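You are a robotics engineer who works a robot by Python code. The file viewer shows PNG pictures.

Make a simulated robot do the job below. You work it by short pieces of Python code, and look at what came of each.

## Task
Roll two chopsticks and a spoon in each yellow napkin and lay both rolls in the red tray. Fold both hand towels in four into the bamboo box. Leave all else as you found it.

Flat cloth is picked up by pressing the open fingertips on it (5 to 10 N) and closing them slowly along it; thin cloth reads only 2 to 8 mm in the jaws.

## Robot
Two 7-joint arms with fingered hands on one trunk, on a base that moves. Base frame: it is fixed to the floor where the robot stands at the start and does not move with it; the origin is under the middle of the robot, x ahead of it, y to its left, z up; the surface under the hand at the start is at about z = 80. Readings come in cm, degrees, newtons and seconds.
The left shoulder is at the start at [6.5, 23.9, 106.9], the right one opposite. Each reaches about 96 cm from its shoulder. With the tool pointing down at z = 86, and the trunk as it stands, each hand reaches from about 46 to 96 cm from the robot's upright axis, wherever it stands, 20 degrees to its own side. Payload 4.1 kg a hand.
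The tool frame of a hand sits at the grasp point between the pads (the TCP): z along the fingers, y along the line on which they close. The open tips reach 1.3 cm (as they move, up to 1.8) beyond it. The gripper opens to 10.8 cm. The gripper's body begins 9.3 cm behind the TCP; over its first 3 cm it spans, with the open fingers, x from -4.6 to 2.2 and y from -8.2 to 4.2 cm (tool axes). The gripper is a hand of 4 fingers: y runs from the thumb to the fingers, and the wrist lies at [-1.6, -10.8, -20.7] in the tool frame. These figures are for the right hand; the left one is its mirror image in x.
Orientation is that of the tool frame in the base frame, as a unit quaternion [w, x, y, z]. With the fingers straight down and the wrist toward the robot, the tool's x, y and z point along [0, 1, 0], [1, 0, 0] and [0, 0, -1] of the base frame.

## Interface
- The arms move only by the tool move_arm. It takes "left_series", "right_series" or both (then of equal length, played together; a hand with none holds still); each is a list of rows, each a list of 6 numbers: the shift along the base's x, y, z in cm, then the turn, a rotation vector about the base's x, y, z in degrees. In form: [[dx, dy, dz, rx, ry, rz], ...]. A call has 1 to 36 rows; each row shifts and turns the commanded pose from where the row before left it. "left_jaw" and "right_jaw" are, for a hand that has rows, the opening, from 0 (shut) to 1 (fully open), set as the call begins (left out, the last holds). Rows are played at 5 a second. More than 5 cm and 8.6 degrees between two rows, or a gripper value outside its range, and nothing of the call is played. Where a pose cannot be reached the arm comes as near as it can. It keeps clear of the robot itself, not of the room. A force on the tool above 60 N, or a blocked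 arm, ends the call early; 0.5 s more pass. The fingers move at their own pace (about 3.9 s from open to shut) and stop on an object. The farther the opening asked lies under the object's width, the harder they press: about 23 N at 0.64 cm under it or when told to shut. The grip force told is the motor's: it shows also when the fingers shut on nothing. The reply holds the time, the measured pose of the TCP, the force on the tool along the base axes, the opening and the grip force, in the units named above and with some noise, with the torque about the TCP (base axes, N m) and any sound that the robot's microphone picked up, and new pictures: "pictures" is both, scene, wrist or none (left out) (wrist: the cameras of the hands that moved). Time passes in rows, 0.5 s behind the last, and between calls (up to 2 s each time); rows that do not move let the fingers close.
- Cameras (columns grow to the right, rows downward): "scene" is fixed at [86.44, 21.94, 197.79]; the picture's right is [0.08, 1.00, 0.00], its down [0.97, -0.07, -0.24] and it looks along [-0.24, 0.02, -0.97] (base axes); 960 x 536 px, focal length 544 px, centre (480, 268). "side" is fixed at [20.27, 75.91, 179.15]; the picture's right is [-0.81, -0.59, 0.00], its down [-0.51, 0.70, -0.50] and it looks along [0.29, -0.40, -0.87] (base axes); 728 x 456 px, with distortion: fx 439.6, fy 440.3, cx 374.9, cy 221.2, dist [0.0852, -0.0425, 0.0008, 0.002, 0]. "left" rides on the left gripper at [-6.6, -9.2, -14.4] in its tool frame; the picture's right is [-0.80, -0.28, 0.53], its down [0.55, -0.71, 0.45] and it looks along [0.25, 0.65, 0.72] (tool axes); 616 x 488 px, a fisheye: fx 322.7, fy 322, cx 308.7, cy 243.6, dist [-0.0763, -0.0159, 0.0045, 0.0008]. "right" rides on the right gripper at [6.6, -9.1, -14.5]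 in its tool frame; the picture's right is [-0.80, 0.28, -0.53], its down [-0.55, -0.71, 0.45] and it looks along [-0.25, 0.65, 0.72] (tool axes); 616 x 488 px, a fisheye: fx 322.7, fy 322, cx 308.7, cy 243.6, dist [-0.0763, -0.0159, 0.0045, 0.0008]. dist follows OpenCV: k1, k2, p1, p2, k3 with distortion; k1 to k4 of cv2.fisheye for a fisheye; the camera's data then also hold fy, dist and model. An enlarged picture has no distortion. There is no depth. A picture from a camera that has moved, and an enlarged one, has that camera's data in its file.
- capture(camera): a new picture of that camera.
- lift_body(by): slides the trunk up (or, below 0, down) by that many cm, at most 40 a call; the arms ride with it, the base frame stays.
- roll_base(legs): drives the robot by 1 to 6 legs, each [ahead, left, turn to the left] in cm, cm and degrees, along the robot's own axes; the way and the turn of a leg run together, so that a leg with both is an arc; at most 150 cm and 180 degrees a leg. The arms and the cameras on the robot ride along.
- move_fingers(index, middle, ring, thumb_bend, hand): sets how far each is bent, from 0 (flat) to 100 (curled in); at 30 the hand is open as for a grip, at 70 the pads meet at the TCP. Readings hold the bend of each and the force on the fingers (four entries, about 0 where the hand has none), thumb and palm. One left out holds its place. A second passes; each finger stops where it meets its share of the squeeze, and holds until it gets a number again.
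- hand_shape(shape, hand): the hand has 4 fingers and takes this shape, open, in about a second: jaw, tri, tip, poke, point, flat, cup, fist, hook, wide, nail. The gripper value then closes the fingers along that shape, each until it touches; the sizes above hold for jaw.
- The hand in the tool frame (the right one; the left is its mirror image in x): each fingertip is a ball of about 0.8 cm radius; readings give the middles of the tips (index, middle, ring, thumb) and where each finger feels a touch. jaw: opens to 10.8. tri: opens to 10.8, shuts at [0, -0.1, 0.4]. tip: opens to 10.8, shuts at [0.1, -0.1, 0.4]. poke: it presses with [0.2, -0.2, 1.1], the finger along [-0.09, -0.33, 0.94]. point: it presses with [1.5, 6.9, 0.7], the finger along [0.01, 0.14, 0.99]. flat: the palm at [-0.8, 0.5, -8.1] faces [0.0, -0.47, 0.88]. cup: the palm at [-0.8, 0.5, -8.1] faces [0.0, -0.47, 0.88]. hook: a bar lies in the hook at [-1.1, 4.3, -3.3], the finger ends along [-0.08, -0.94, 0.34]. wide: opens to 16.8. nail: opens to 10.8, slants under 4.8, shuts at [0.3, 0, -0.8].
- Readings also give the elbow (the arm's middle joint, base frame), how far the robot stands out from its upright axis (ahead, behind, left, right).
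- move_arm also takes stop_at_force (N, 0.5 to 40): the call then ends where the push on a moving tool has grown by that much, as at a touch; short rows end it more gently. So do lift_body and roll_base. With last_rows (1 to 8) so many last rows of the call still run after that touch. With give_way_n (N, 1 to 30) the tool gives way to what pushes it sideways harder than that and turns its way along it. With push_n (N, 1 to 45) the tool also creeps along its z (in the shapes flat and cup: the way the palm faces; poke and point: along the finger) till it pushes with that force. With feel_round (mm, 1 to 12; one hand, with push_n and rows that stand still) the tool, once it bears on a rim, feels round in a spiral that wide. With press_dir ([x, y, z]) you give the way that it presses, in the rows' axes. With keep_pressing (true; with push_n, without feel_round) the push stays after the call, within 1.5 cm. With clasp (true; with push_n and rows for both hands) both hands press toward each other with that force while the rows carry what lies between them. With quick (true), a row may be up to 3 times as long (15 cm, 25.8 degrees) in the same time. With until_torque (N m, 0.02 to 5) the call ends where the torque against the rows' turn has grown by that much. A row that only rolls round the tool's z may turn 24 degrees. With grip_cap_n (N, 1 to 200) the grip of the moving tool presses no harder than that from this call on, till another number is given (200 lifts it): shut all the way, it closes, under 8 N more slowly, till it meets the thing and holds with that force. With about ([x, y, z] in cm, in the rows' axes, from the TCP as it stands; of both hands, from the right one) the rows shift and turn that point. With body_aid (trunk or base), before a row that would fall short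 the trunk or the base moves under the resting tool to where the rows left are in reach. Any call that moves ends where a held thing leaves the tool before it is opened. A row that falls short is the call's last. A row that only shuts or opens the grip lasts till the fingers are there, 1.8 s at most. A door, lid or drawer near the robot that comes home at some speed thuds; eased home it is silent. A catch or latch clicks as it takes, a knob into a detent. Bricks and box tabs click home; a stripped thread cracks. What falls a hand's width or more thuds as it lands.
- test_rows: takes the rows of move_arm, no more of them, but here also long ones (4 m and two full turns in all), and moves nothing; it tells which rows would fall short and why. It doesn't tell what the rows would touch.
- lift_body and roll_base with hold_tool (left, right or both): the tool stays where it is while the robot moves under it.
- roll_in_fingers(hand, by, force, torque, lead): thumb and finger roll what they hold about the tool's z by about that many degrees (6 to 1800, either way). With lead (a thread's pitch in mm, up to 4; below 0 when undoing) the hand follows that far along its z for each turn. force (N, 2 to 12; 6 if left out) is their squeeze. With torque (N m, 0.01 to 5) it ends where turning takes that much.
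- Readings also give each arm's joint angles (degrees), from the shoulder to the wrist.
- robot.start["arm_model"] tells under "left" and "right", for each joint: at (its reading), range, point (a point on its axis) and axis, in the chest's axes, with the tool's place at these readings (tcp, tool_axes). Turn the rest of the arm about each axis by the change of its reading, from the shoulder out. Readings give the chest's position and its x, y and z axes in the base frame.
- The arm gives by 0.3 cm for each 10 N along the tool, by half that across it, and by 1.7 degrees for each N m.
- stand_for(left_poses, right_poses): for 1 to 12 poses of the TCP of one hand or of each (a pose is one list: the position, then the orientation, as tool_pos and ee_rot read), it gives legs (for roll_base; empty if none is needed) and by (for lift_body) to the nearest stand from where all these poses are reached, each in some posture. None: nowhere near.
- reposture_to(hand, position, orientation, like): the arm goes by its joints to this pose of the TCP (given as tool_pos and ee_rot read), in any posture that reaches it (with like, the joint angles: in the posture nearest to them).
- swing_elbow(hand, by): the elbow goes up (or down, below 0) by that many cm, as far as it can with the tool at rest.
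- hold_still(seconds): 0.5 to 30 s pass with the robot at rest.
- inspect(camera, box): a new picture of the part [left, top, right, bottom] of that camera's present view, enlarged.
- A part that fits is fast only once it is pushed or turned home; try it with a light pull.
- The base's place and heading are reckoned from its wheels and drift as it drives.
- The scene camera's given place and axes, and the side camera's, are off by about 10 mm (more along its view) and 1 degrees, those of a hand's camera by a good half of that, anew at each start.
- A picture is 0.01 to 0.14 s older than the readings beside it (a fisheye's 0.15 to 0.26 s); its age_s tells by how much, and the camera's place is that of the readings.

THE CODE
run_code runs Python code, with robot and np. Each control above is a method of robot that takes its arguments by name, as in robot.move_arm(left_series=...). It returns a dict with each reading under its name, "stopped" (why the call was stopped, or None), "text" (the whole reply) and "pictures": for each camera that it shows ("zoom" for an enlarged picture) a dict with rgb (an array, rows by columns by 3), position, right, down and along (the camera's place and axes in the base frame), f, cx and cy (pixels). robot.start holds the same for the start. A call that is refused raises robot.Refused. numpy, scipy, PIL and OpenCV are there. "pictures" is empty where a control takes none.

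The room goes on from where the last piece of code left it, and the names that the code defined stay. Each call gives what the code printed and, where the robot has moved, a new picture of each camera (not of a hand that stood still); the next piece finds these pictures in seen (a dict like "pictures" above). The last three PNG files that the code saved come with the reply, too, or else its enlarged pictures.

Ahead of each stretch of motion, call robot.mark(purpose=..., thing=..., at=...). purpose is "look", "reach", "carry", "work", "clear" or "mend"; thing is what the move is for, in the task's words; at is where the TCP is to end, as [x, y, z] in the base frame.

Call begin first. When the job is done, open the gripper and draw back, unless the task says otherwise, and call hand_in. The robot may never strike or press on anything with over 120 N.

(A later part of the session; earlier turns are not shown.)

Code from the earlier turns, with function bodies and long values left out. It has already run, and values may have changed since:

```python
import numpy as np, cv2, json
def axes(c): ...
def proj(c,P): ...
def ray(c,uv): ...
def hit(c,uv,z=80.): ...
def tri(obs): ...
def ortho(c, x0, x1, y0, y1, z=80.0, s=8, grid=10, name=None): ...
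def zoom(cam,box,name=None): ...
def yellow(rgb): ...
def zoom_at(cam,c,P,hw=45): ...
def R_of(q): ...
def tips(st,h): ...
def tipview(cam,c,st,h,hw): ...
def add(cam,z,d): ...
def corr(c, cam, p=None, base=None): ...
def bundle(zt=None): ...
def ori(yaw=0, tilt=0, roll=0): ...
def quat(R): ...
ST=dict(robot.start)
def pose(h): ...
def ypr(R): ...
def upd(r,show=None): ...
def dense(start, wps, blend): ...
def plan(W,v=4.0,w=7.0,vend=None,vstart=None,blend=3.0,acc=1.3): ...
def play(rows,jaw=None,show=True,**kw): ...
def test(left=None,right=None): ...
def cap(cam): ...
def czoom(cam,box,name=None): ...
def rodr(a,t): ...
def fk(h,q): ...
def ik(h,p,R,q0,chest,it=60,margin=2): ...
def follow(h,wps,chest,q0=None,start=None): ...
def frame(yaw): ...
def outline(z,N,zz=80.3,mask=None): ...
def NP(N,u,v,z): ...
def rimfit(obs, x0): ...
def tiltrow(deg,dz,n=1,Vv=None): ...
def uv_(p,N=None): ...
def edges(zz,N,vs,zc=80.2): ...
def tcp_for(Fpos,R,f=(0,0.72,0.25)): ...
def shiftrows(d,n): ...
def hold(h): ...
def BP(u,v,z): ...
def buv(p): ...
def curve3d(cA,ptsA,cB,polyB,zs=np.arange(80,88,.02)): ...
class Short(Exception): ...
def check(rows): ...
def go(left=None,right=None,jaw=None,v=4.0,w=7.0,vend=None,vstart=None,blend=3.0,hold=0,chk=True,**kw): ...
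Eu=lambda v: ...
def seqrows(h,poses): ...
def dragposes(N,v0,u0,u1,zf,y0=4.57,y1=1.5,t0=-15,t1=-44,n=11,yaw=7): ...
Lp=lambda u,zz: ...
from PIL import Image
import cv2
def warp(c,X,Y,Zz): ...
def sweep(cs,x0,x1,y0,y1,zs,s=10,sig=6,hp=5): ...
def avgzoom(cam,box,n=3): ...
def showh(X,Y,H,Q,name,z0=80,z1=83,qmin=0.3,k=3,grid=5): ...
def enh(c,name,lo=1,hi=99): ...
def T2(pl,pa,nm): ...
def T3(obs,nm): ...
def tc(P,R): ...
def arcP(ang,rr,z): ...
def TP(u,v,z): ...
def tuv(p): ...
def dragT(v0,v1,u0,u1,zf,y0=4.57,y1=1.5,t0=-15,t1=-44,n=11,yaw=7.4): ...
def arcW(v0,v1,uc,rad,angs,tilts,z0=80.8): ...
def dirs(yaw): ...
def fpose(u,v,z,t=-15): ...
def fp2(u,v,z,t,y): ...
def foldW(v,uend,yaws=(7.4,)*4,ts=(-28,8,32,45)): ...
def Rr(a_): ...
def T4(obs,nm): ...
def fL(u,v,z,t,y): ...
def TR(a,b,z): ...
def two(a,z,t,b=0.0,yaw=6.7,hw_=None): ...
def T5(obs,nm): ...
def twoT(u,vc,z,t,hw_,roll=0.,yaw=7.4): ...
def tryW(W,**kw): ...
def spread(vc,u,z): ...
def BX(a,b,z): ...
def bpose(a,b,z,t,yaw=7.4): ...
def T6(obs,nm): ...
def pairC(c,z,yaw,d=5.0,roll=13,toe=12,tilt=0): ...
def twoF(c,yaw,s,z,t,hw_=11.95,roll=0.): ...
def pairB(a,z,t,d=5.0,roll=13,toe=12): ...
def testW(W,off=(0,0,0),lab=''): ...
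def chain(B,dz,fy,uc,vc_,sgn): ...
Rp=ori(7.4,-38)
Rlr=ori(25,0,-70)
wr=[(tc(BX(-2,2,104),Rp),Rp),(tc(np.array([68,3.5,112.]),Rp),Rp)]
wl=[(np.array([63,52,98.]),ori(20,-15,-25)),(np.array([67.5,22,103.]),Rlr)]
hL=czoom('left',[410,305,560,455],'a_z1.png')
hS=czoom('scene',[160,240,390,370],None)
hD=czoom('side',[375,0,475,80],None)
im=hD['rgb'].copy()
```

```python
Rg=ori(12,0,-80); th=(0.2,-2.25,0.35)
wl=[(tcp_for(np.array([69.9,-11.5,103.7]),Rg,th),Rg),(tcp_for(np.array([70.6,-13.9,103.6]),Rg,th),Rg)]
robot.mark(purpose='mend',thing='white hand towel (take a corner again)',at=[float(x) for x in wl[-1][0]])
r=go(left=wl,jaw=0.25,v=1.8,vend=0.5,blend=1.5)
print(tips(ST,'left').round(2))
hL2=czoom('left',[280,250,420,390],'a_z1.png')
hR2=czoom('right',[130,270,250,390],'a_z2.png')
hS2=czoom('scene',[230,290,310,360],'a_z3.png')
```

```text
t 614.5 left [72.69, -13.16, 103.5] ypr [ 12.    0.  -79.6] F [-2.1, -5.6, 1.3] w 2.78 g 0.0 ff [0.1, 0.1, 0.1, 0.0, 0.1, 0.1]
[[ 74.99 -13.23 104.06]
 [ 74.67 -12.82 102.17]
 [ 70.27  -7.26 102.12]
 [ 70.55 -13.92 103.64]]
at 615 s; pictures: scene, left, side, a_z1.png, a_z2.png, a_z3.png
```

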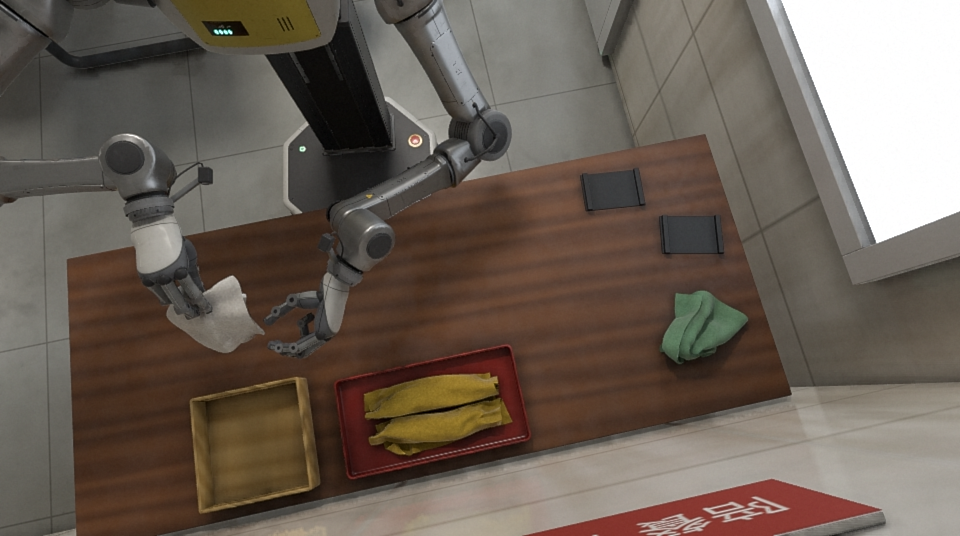

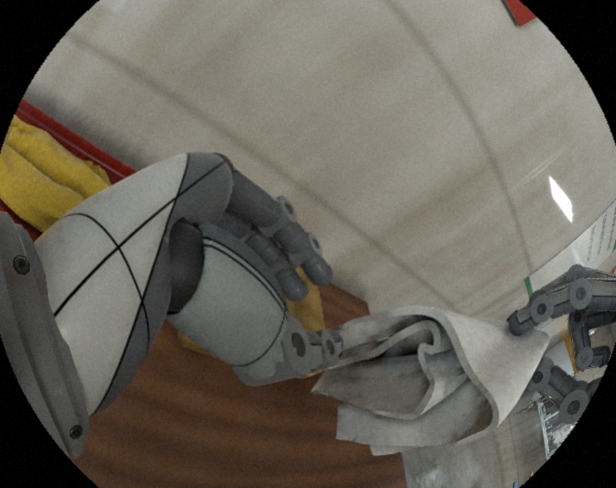

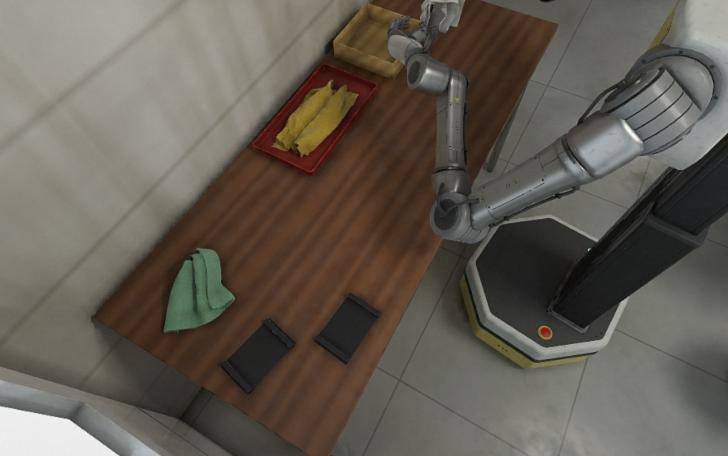

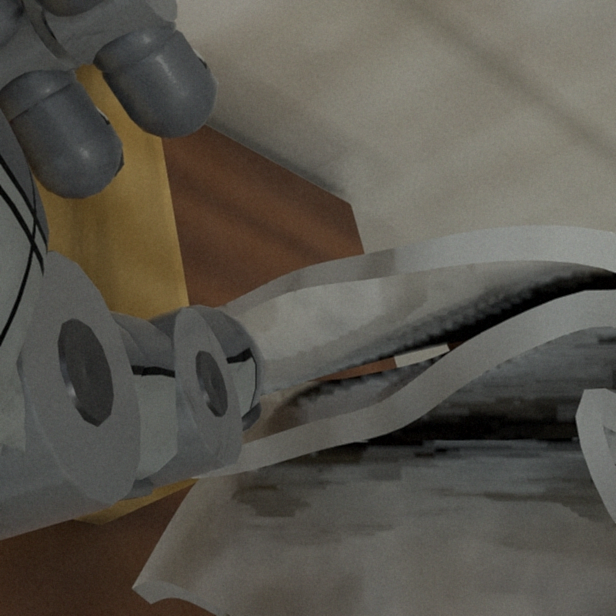

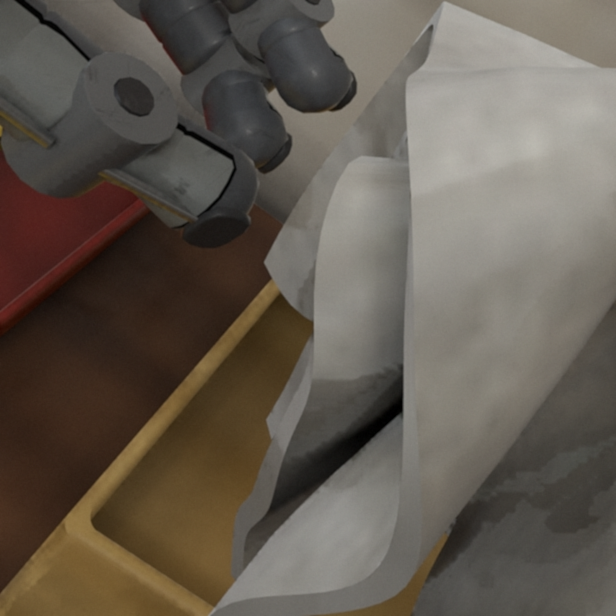

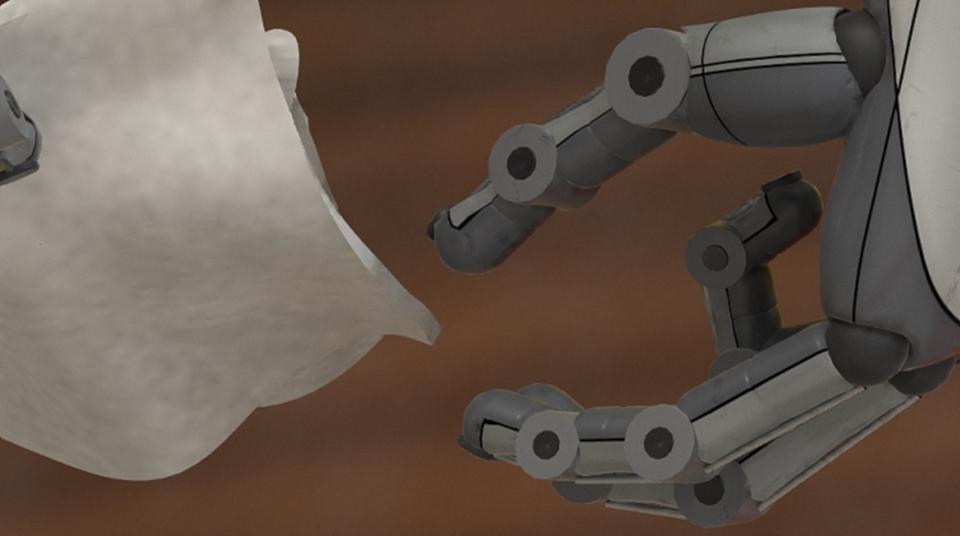

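```python
wl=[(tcp_for(np.array([71.5,-15.2,103.6]),Rg,th),Rg),(tcp_for(np.array([72.3,-16.9,103.5]),Rg,th),Rg)]
r=go(left=wl,v=0.7,vend=0.4,blend=0.7)
hL2=czoom('left',[280,250,420,390],'a_z1.png')
hR2=czoom('right',[130,270,250,390],'a_z2.png')
```

```text
t 616.2 left [74.48, -16.07, 103.57] ypr [ 12.1   0.2 -80.1] F [-0.4, -5.2, 1.5] w 2.78 g 0.1 ff [0.1, 0.0, 0.1, 0.0, 0.0, 0.1]
at 616 s; pictures: scene, left, side, a_z1.png, a_z2.png
```

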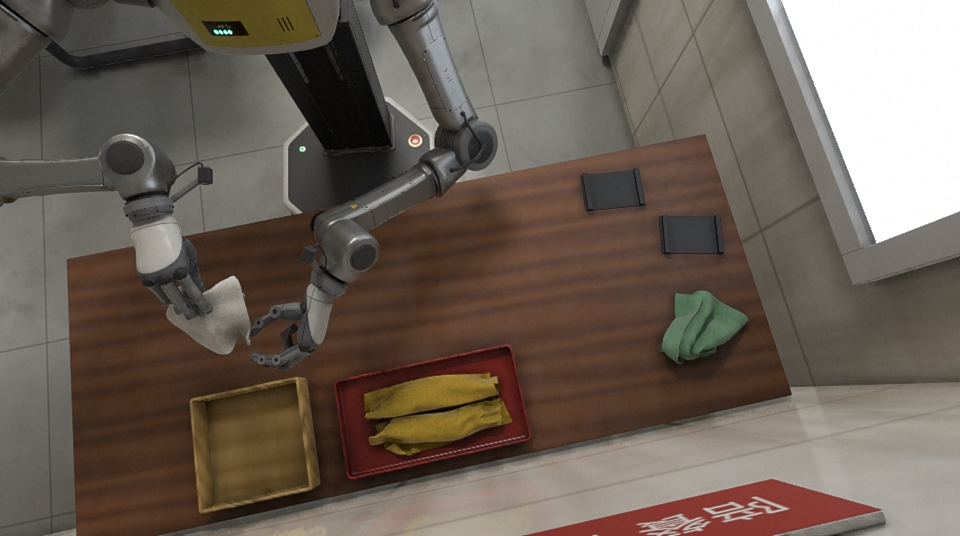

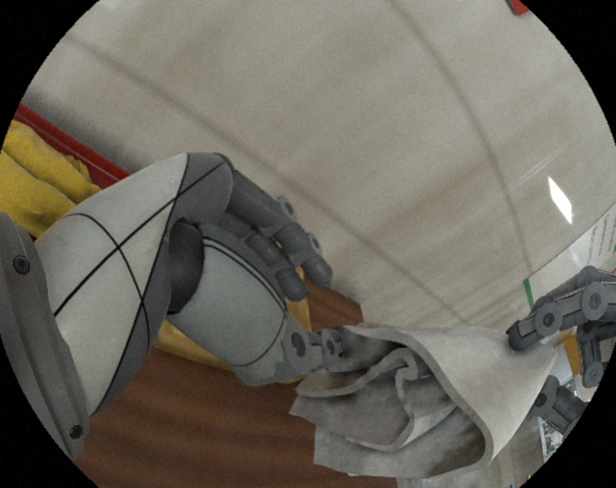

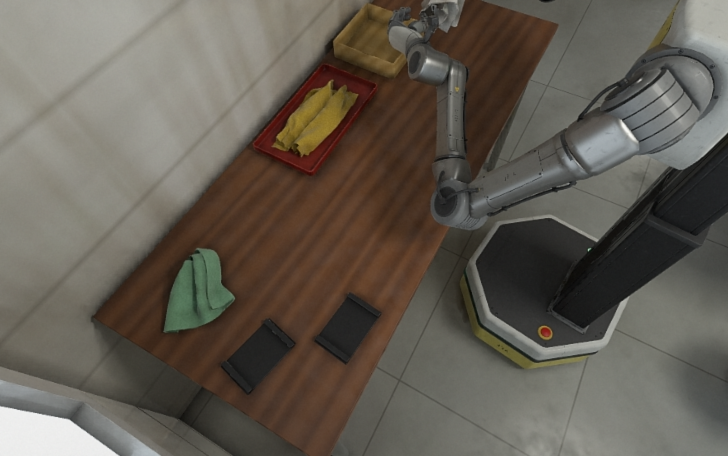

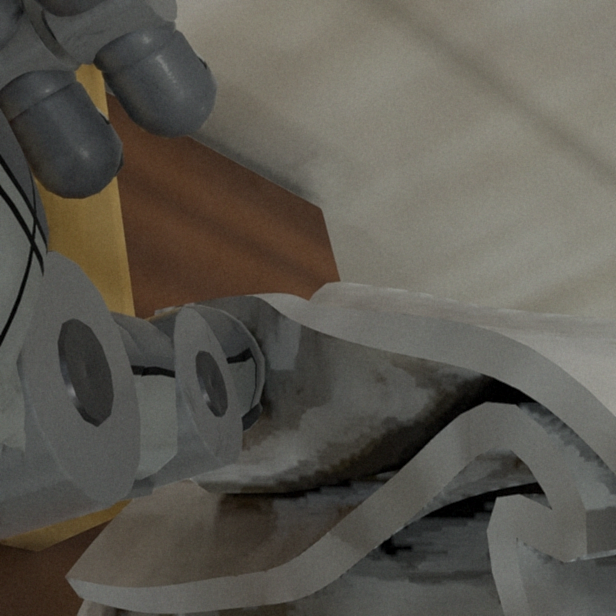

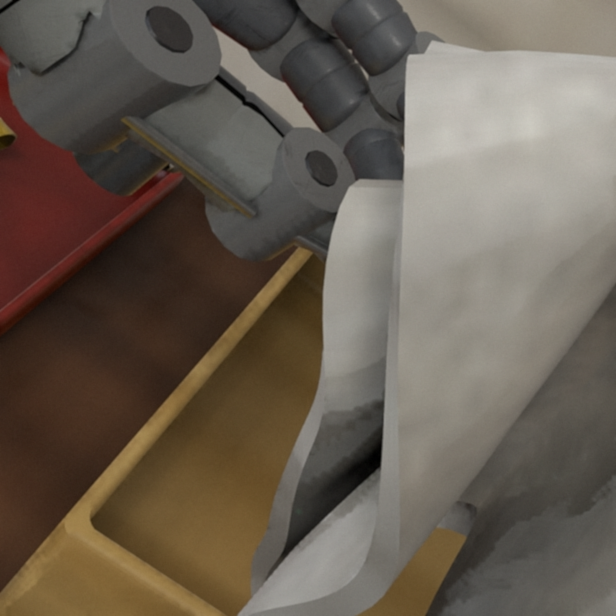

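```python
hS2=czoom('scene',[215,305,295,375],'a_z3.png')
hD2=czoom('side',[390,0,460,50],'a_z2.png')
print(tips(ST,'left').round(2))
```

```text
[[ 76.78 -16.14 104.12]
 [ 76.46 -15.74 102.24]
 [ 72.05 -10.19 102.14]
 [ 72.34 -16.83 103.72]]
at 616 s; pictures: a_z3.png, a_z2.png
```

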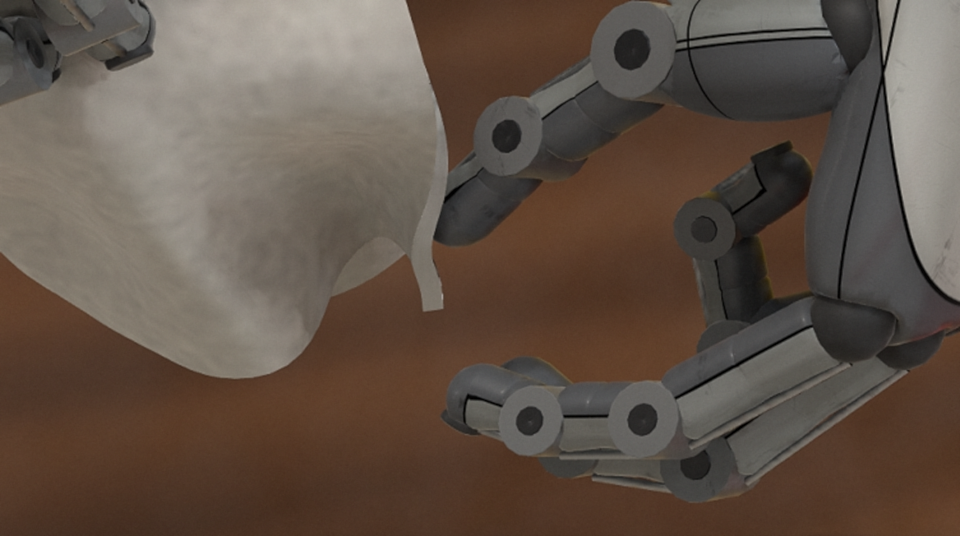

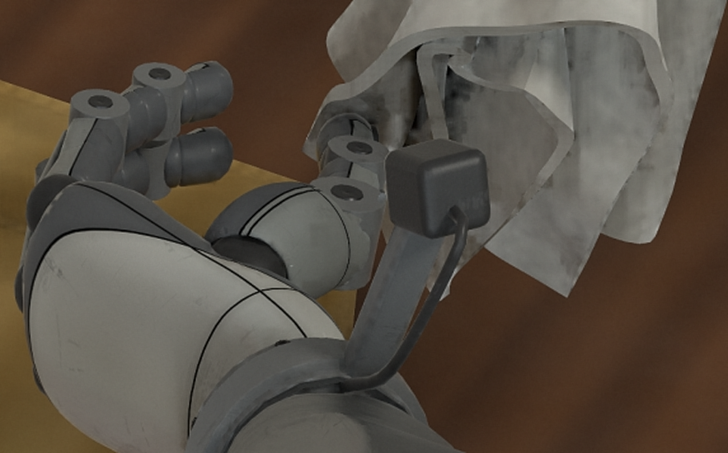

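```python
wl=[(tcp_for(np.array([70.9,-17.3,103.5]),Rg,th),Rg)]
r=go(left=wl,v=0.5,vend=0.3,hold=1)
hS2=czoom('scene',[215,295,295,365],'a_z3.png')
hL2=czoom('left',[280,250,420,390],'a_z1.png')
hD2=czoom('side',[390,0,460,50],'a_z2.png')
```

```text
t 617.9 left [73.03, -16.44, 103.39] ypr [ 12.1  -0.3 -80.2] F [-0.9, -5.2, 2.5] w 2.78 g 0.0 ff [0.0, 0.0, 0.0, 0.0, 0.0, 0.1]
at 619 s; pictures: scene, left, side, a_z3.png, a_z1.png, a_z2.png
```

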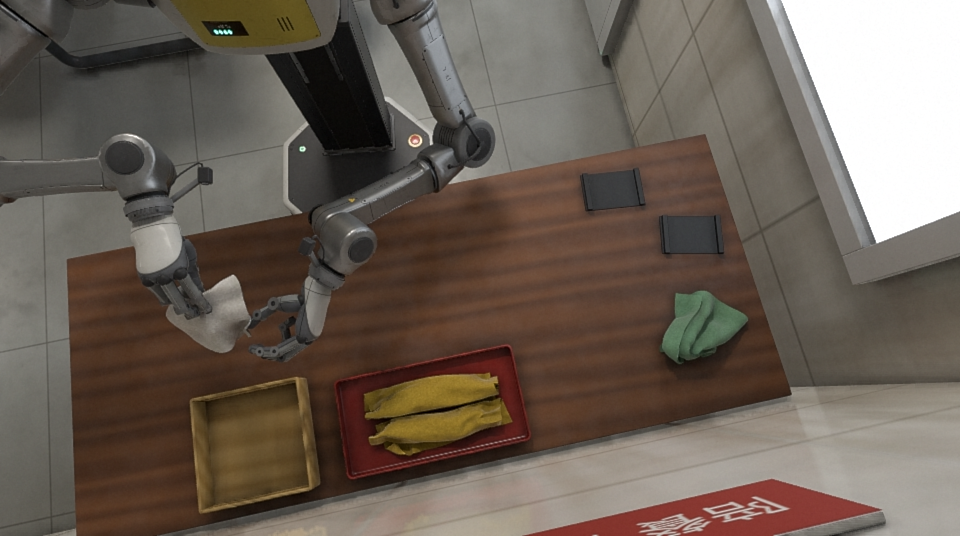

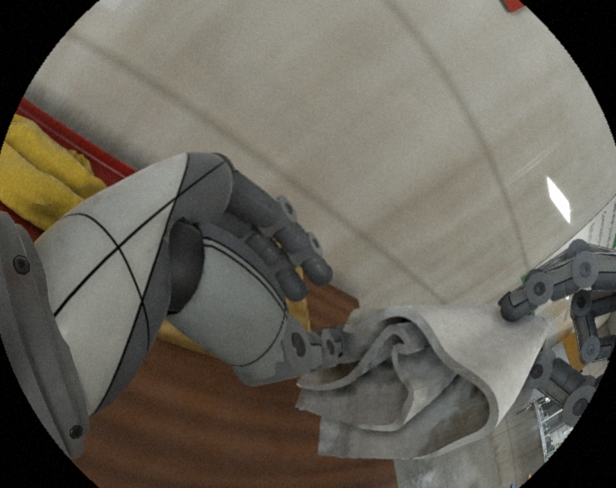

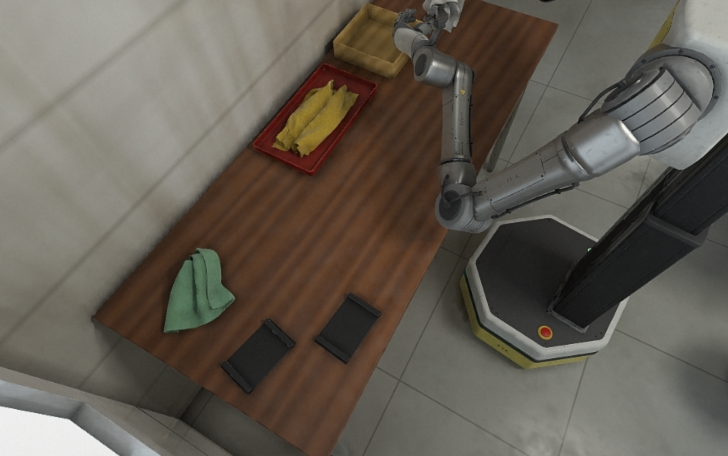

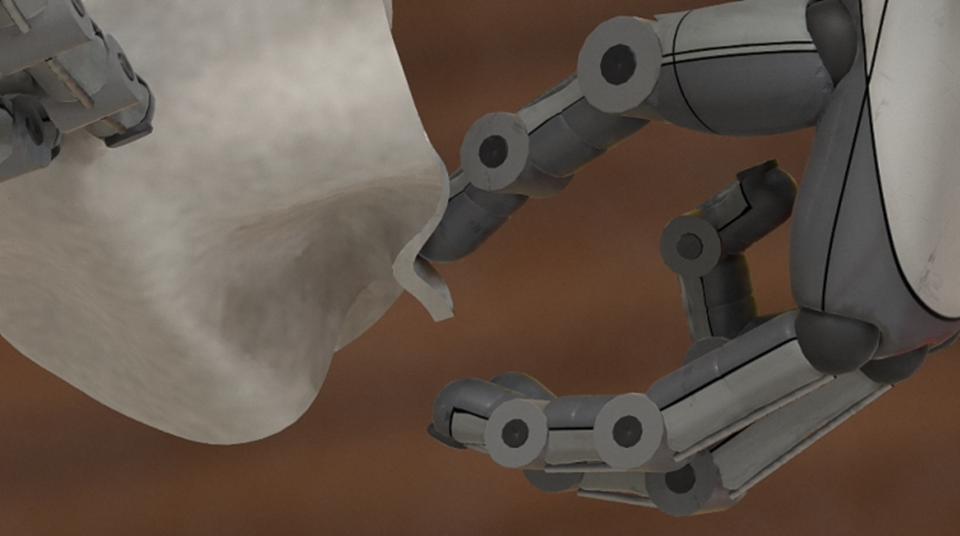

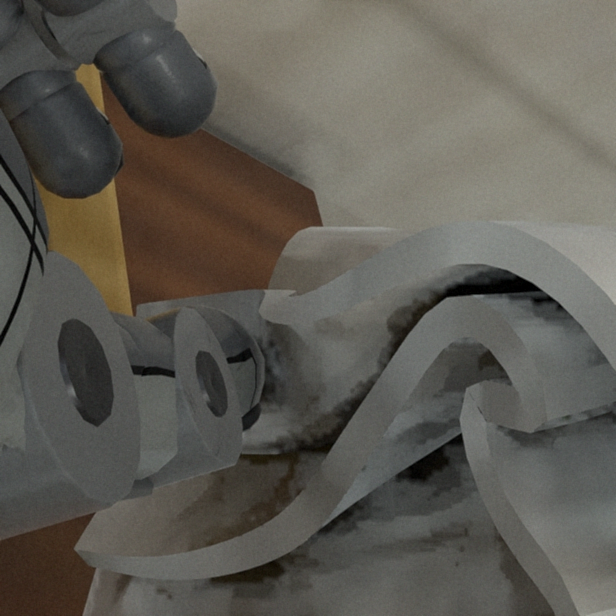

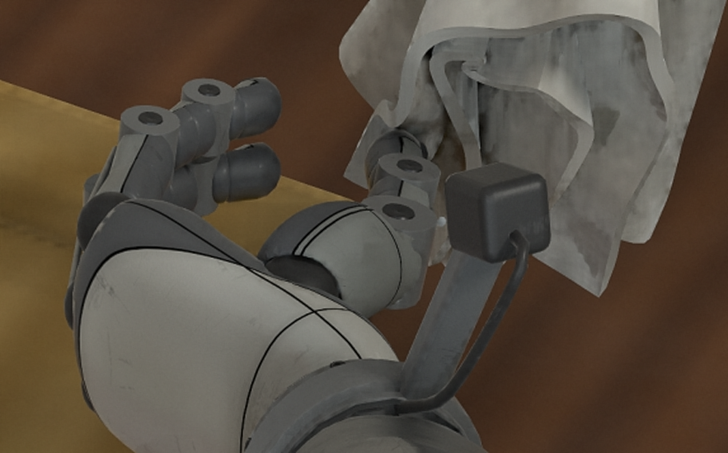

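```python
wl=[(tcp_for(np.array([70.7,-13.6,103.3]),Rg,th),Rg)]
r=go(left=wl,v=1.2,vend=0.5,hold=2)
hS2=czoom('scene',[215,295,295,365],'a_z3.png')
hL2=czoom('left',[280,250,420,390],'a_z1.png')
hD2=czoom('side',[390,0,460,50],'a_z2.png')
```

```text
t 620.3 left [72.85, -12.8, 103.33] ypr [ 12.1  -0.3 -80.2] F [-0.1, -6.0, 0.9] w 2.78 g 0.0 ff [0.0, 0.0, 0.0, 0.0, 0.0, 0.0]
at 621 s; pictures: scene, left, side, a_z3.png, a_z1.png, a_z2.png
```

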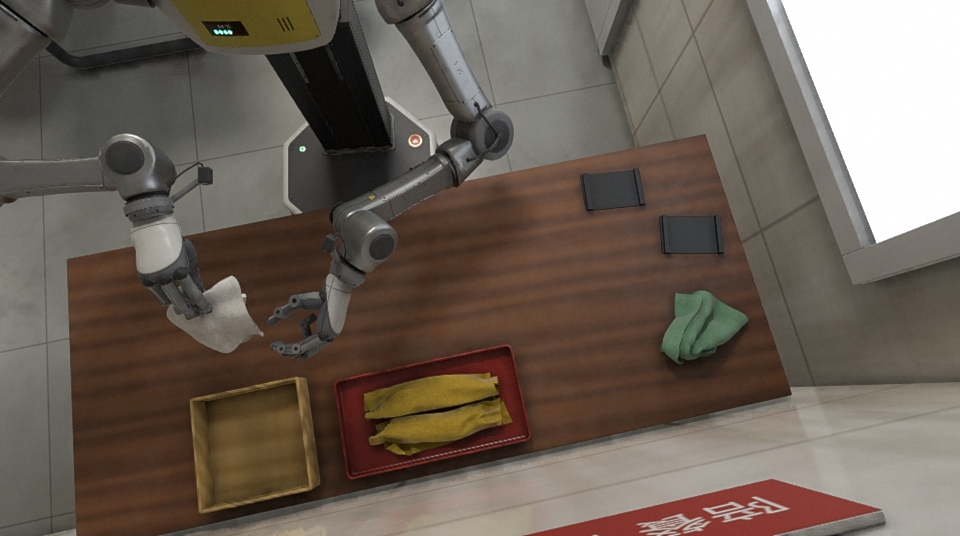

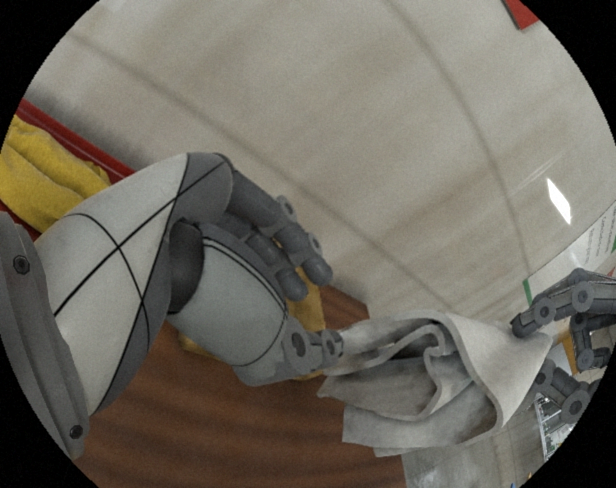

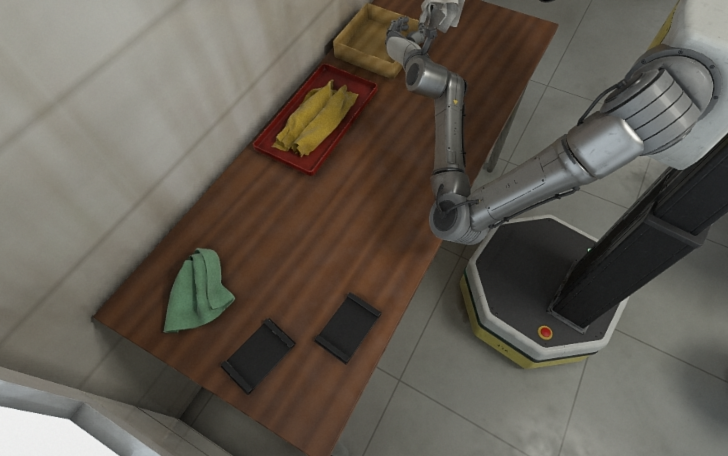

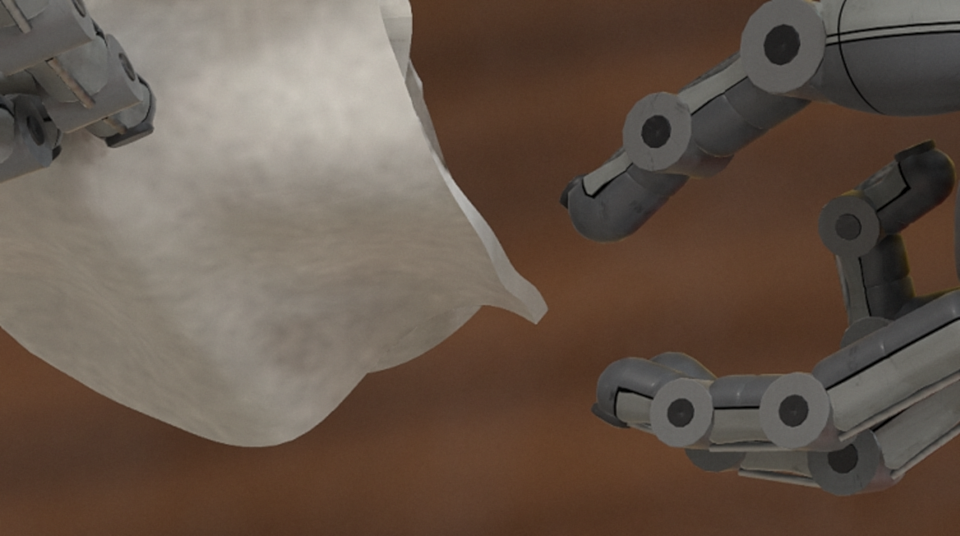

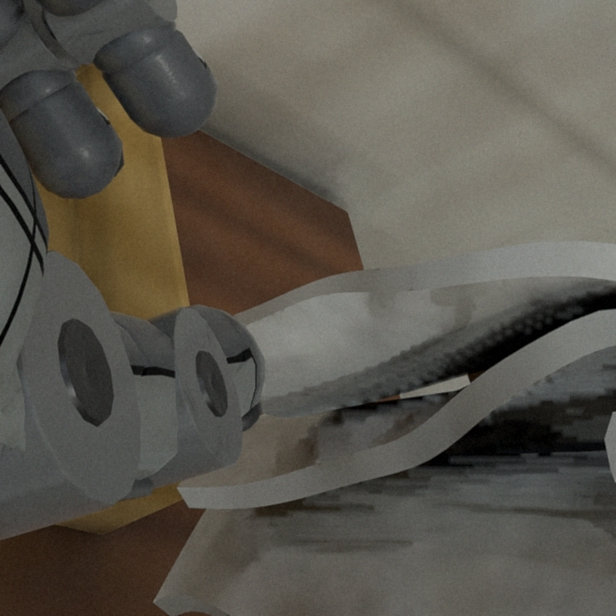

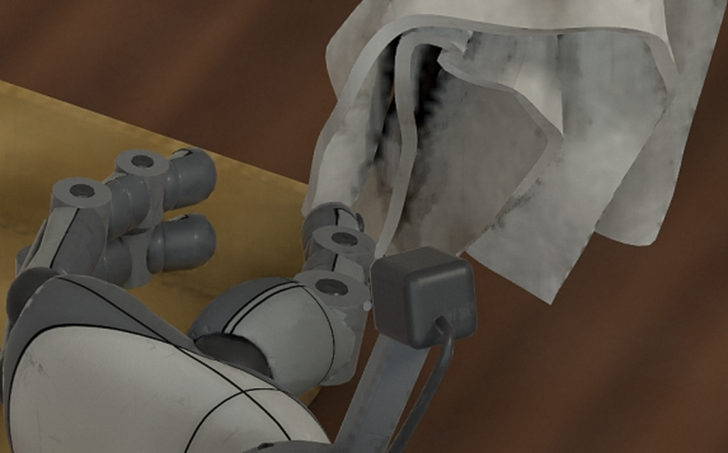

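```python
hR2=czoom('right',[130,270,250,390],'a_z2.png')
zs=np.arange(96,112,.03)
print('outer S/L');print(curve3d(hL2,[(245,316),(300,293),(380,278),(460,268)],hS2,[(543,316),(520,285),(490,245),(455,190),(425,130)],zs=zs).round(2))
print('outer D/L');print(curve3d(hL2,[(245,316),(300,293),(380,278),(460,268)],hD2,[(305,215),(312,195),(318,160),(335,110),(352,70),(375,35)],zs=zs).round(2))
print('inner D/L');print(curve3d(hL2,[(190,496),(250,497),(300,487),(400,457),(460,412)],hD2,[(378,262),(388,235),(400,190),(408,130),(402,70)],zs=zs).round(2))
print('low rim');print(curve3d(hS2,[(520,316),(500,308),(482,305)],hL2,[(200,340),(235,390),(265,415),(300,414),(340,405)],zs=zs).round(2))
```

```text
outer S/L
[[ 72.55 -15.17 103.32   0.28]
 [ 72.33 -14.99 104.49   0.76]
 [ 71.87 -14.89 105.9    0.72]
 [ 71.39 -14.81 107.13   0.98]]
outer D/L
[[ 71.45 -13.71 104.37   0.15]
 [ 71.36 -13.69 105.33   0.26]
 [ 71.35 -14.17 106.29   0.33]
 [ 71.21 -14.55 107.25   0.15]]
inner D/L
[[ 6.6430e+01 -8.6500e+00  1.0731e+02  3.2700e+00]
 [ 6.6380e+01 -8.9100e+00  1.0767e+02  7.0000e-02]
 [ 6.5950e+01 -8.2600e+00  1.0857e+02  7.0000e-02]
 [ 6.4880e+01 -6.3800e+00  1.1040e+02  1.1000e-01]
 [ 6.3830e+01 -4.3100e+00  1.1175e+02  1.4000e-01]]
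low rim
[[ 72.83 -15.85 101.97   0.34]
 [ 72.6  -16.34 101.91   0.6 ]
 [ 72.49 -16.79 101.82   0.56]]
at 621 s; pictures: a_z2.png
```

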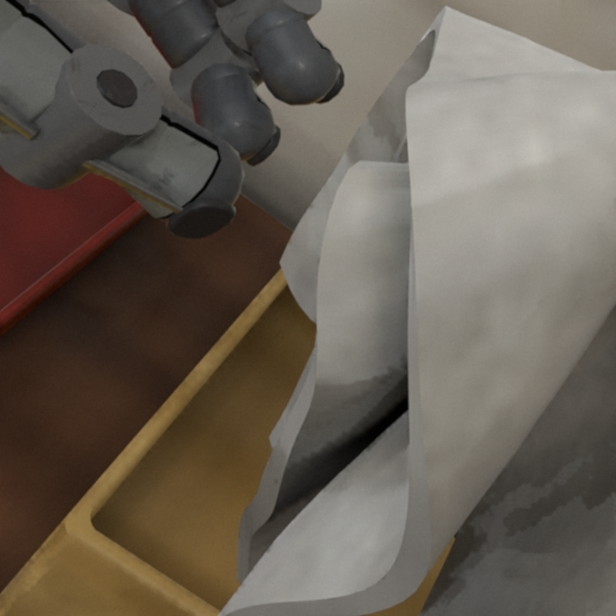

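```python
wl=[(tcp_for(np.array([71.0,-15.2,103.3]),Rg,th),Rg),(tcp_for(np.array([70.8,-17.0,103.3]),Rg,th),Rg)]
r=go(left=wl,v=0.8,vend=0.4,blend=0.7)
hS2=czoom('scene',[215,295,295,365],'a_z3.png')
hL2=czoom('left',[280,250,420,390],'a_z1.png')
hD2=czoom('side',[390,0,460,50],'a_z2.png')
```

```text
t 622.8 left [72.94, -16.23, 103.28] ypr [ 11.5   0.3 -80. ] F [-0.1, -5.4, 0.4] w 2.78 g 0.0 ff [0.1, 0.0, 0.0, 0.1, 0.0, 0.0]
at 623 s; pictures: scene, left, side, a_z3.png, a_z1.png, a_z2.png
```

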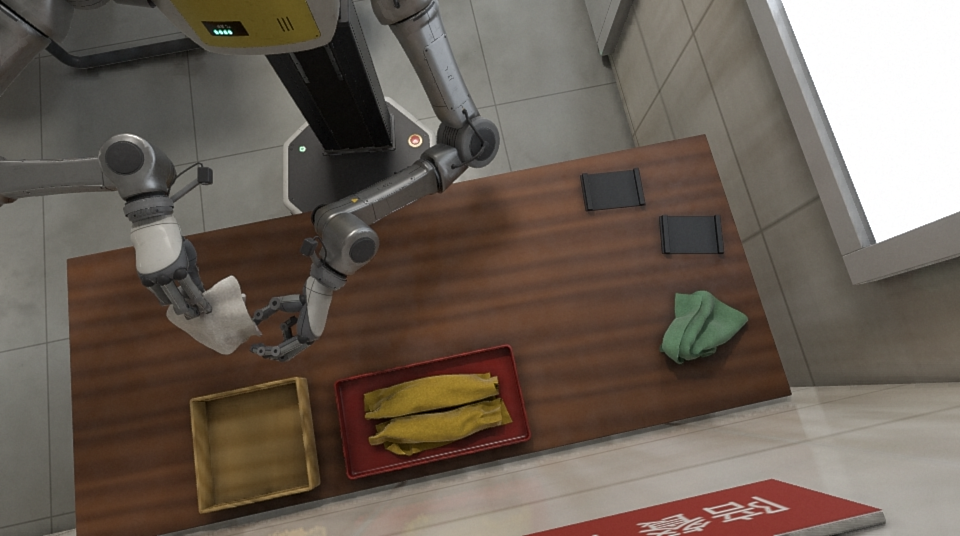

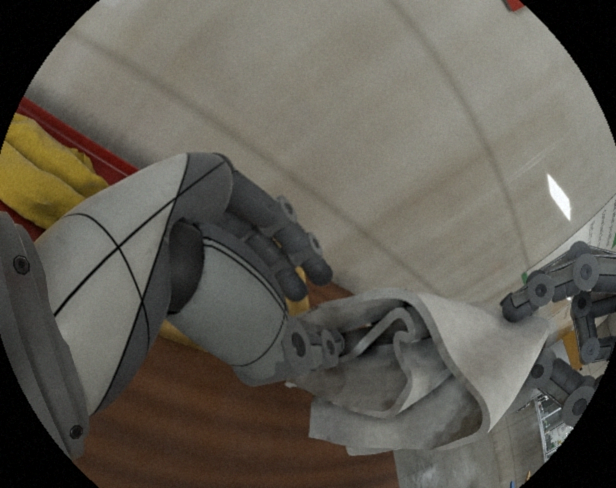

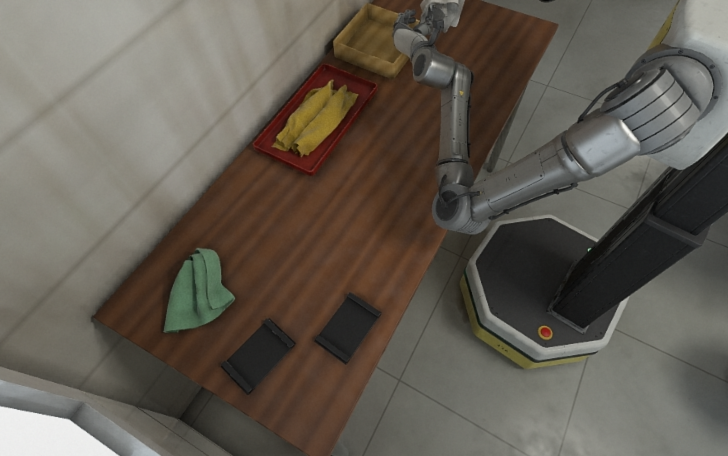

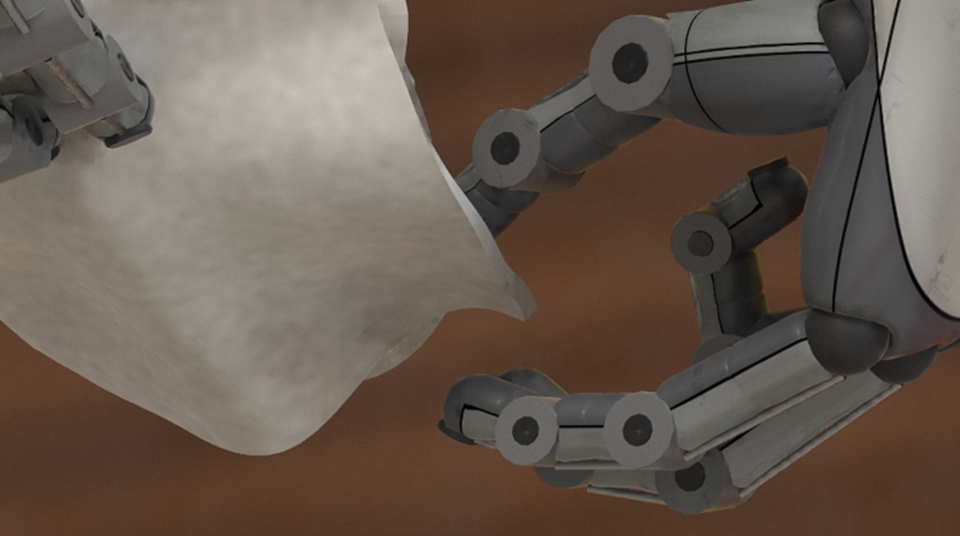

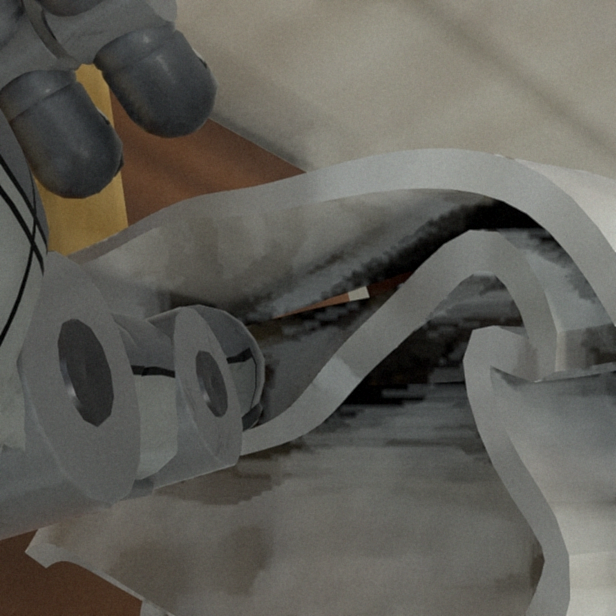

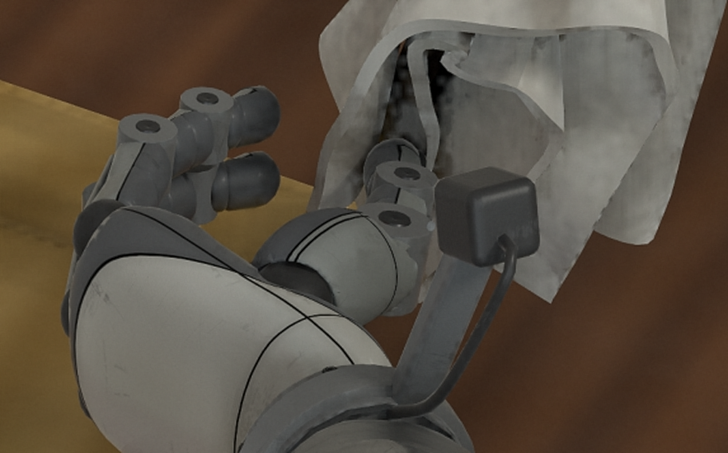

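```python
rows={'left':[[-0.05,-0.2,0,0,0,-1.5]]*3+[[0.]*6]*5}
r=play(rows,jaw=0.0,grip_cap_n=14)
hS2=czoom('scene',[215,295,295,365],'a_z3.png')
hL2=czoom('left',[280,250,420,390],'a_z1.png')
```

```text
t 624.9 left [72.81, -16.76, 103.27] ypr [  7.3   0.4 -80. ] F [-0.9, -2.9, 1.8] w 0.0 g 14.3 ff [0.1, 0.0, 0.0, 0.0, 0.0, 0.0]
at 626 s; pictures: scene, left, side, a_z3.png, a_z1.png
```

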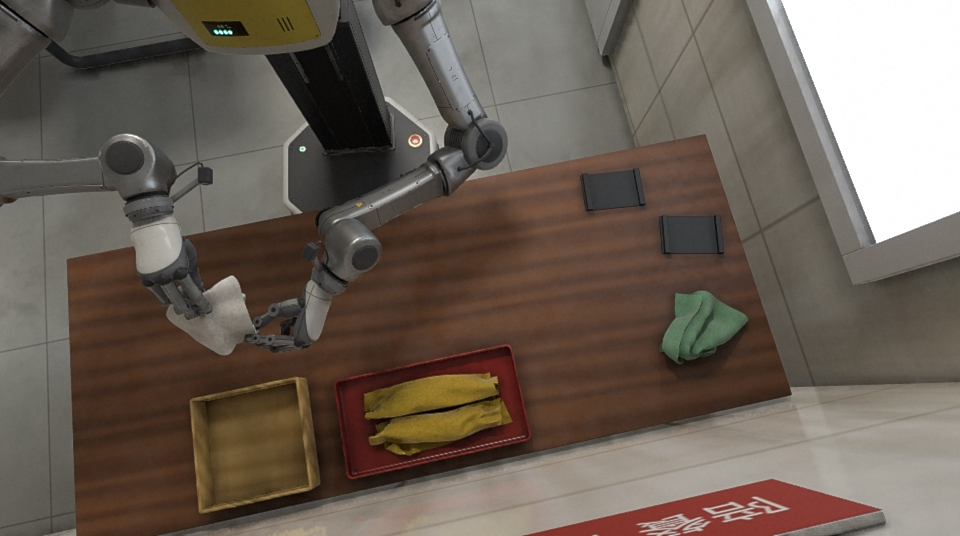

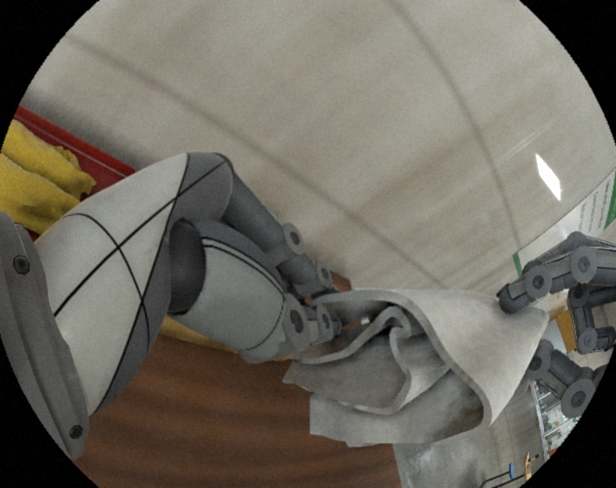

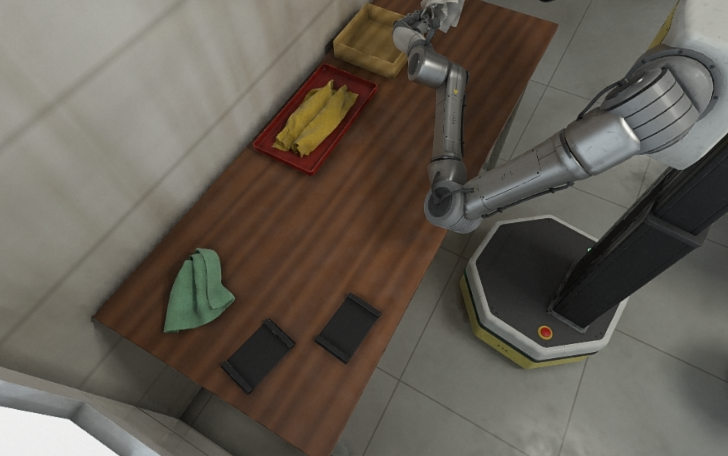

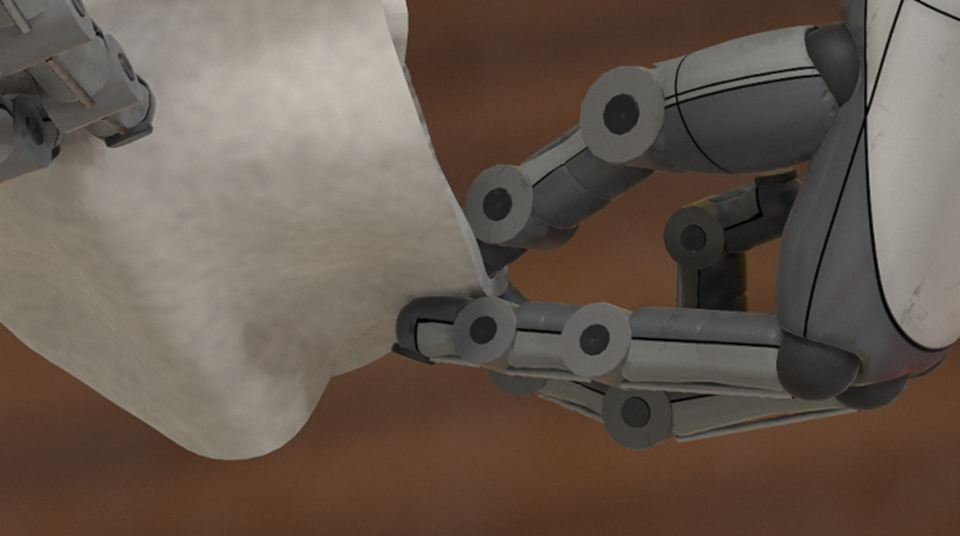

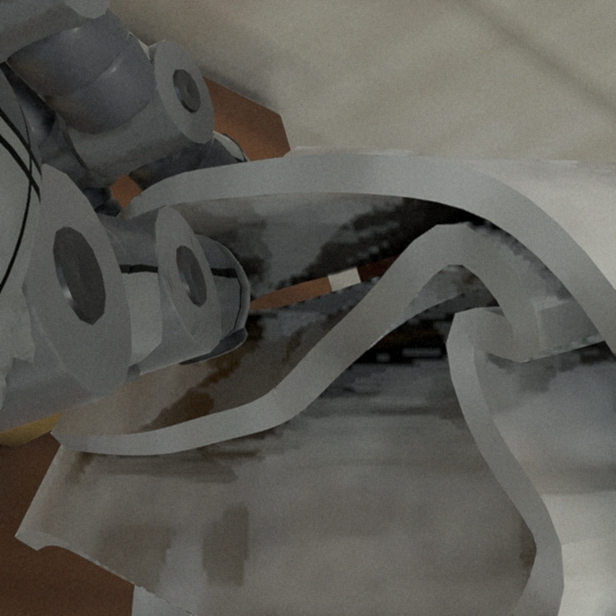

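```python
pl,Rl_=pose('left'); pr,Rr_=pose('right')
Ra=ori(5,-10,-65); Rb=ori(5,-55); Rg=ori(-60,0,80)
wl=[(pl+[-1,1.5,1],Rl_),(tc(np.array([69,-11,114.]),Ra),Ra),(tc(np.array([69,-12,124.]),Rb),Rb)]
wr=[(pr+[-2.5,-3,3],Rr_),(np.array([61,-32,110.]),ori(-15,-25,30)),(tc(np.array([57,-25,101.5]),Rg),Rg)]
rows=plan({'left':wl,'right':wr},v=3,w=7,vstart=0.6,vend=0.4,blend=3)
check(rows)
for h in rows: rows[h]=[[0.]*6]*3+rows[h]+[[0.]*6]*2
robot.mark(purpose='mend',thing='white hand towel (let it hang from the corner)',at=[69,-12,124])
r=play(rows,jaw={'right':0.38})
print(ST['left_joint angles'],ST['right_joint angles'])
```

```text
t 632.5 left [68.83, -12.04, 124.5] ypr [  4.5 -54.8   0.5] F [-0.5, -2.1, 1.8] w 0.0 g 13.8 ff [0.0, 0.0, 0.1, 0.0, 0.0, 0.0]
t 632.5 right [56.87, -25.48, 101.56] ypr [-60.   -0.   80.1] F [-0.5, -0.4, 1.5] w 4.18 g 0.1 ff [0.0, 0.1, 0.0, 0.0, 0.0, 0.1]
[68.3, 25.3, -66.7, 123.0, -21.5, -114.9, 82.4] [21.5, 42.2, -76.1, 129.1, -57.0, -92.0, 167.7]
at 633 s; pictures: scene, right, left, side
```

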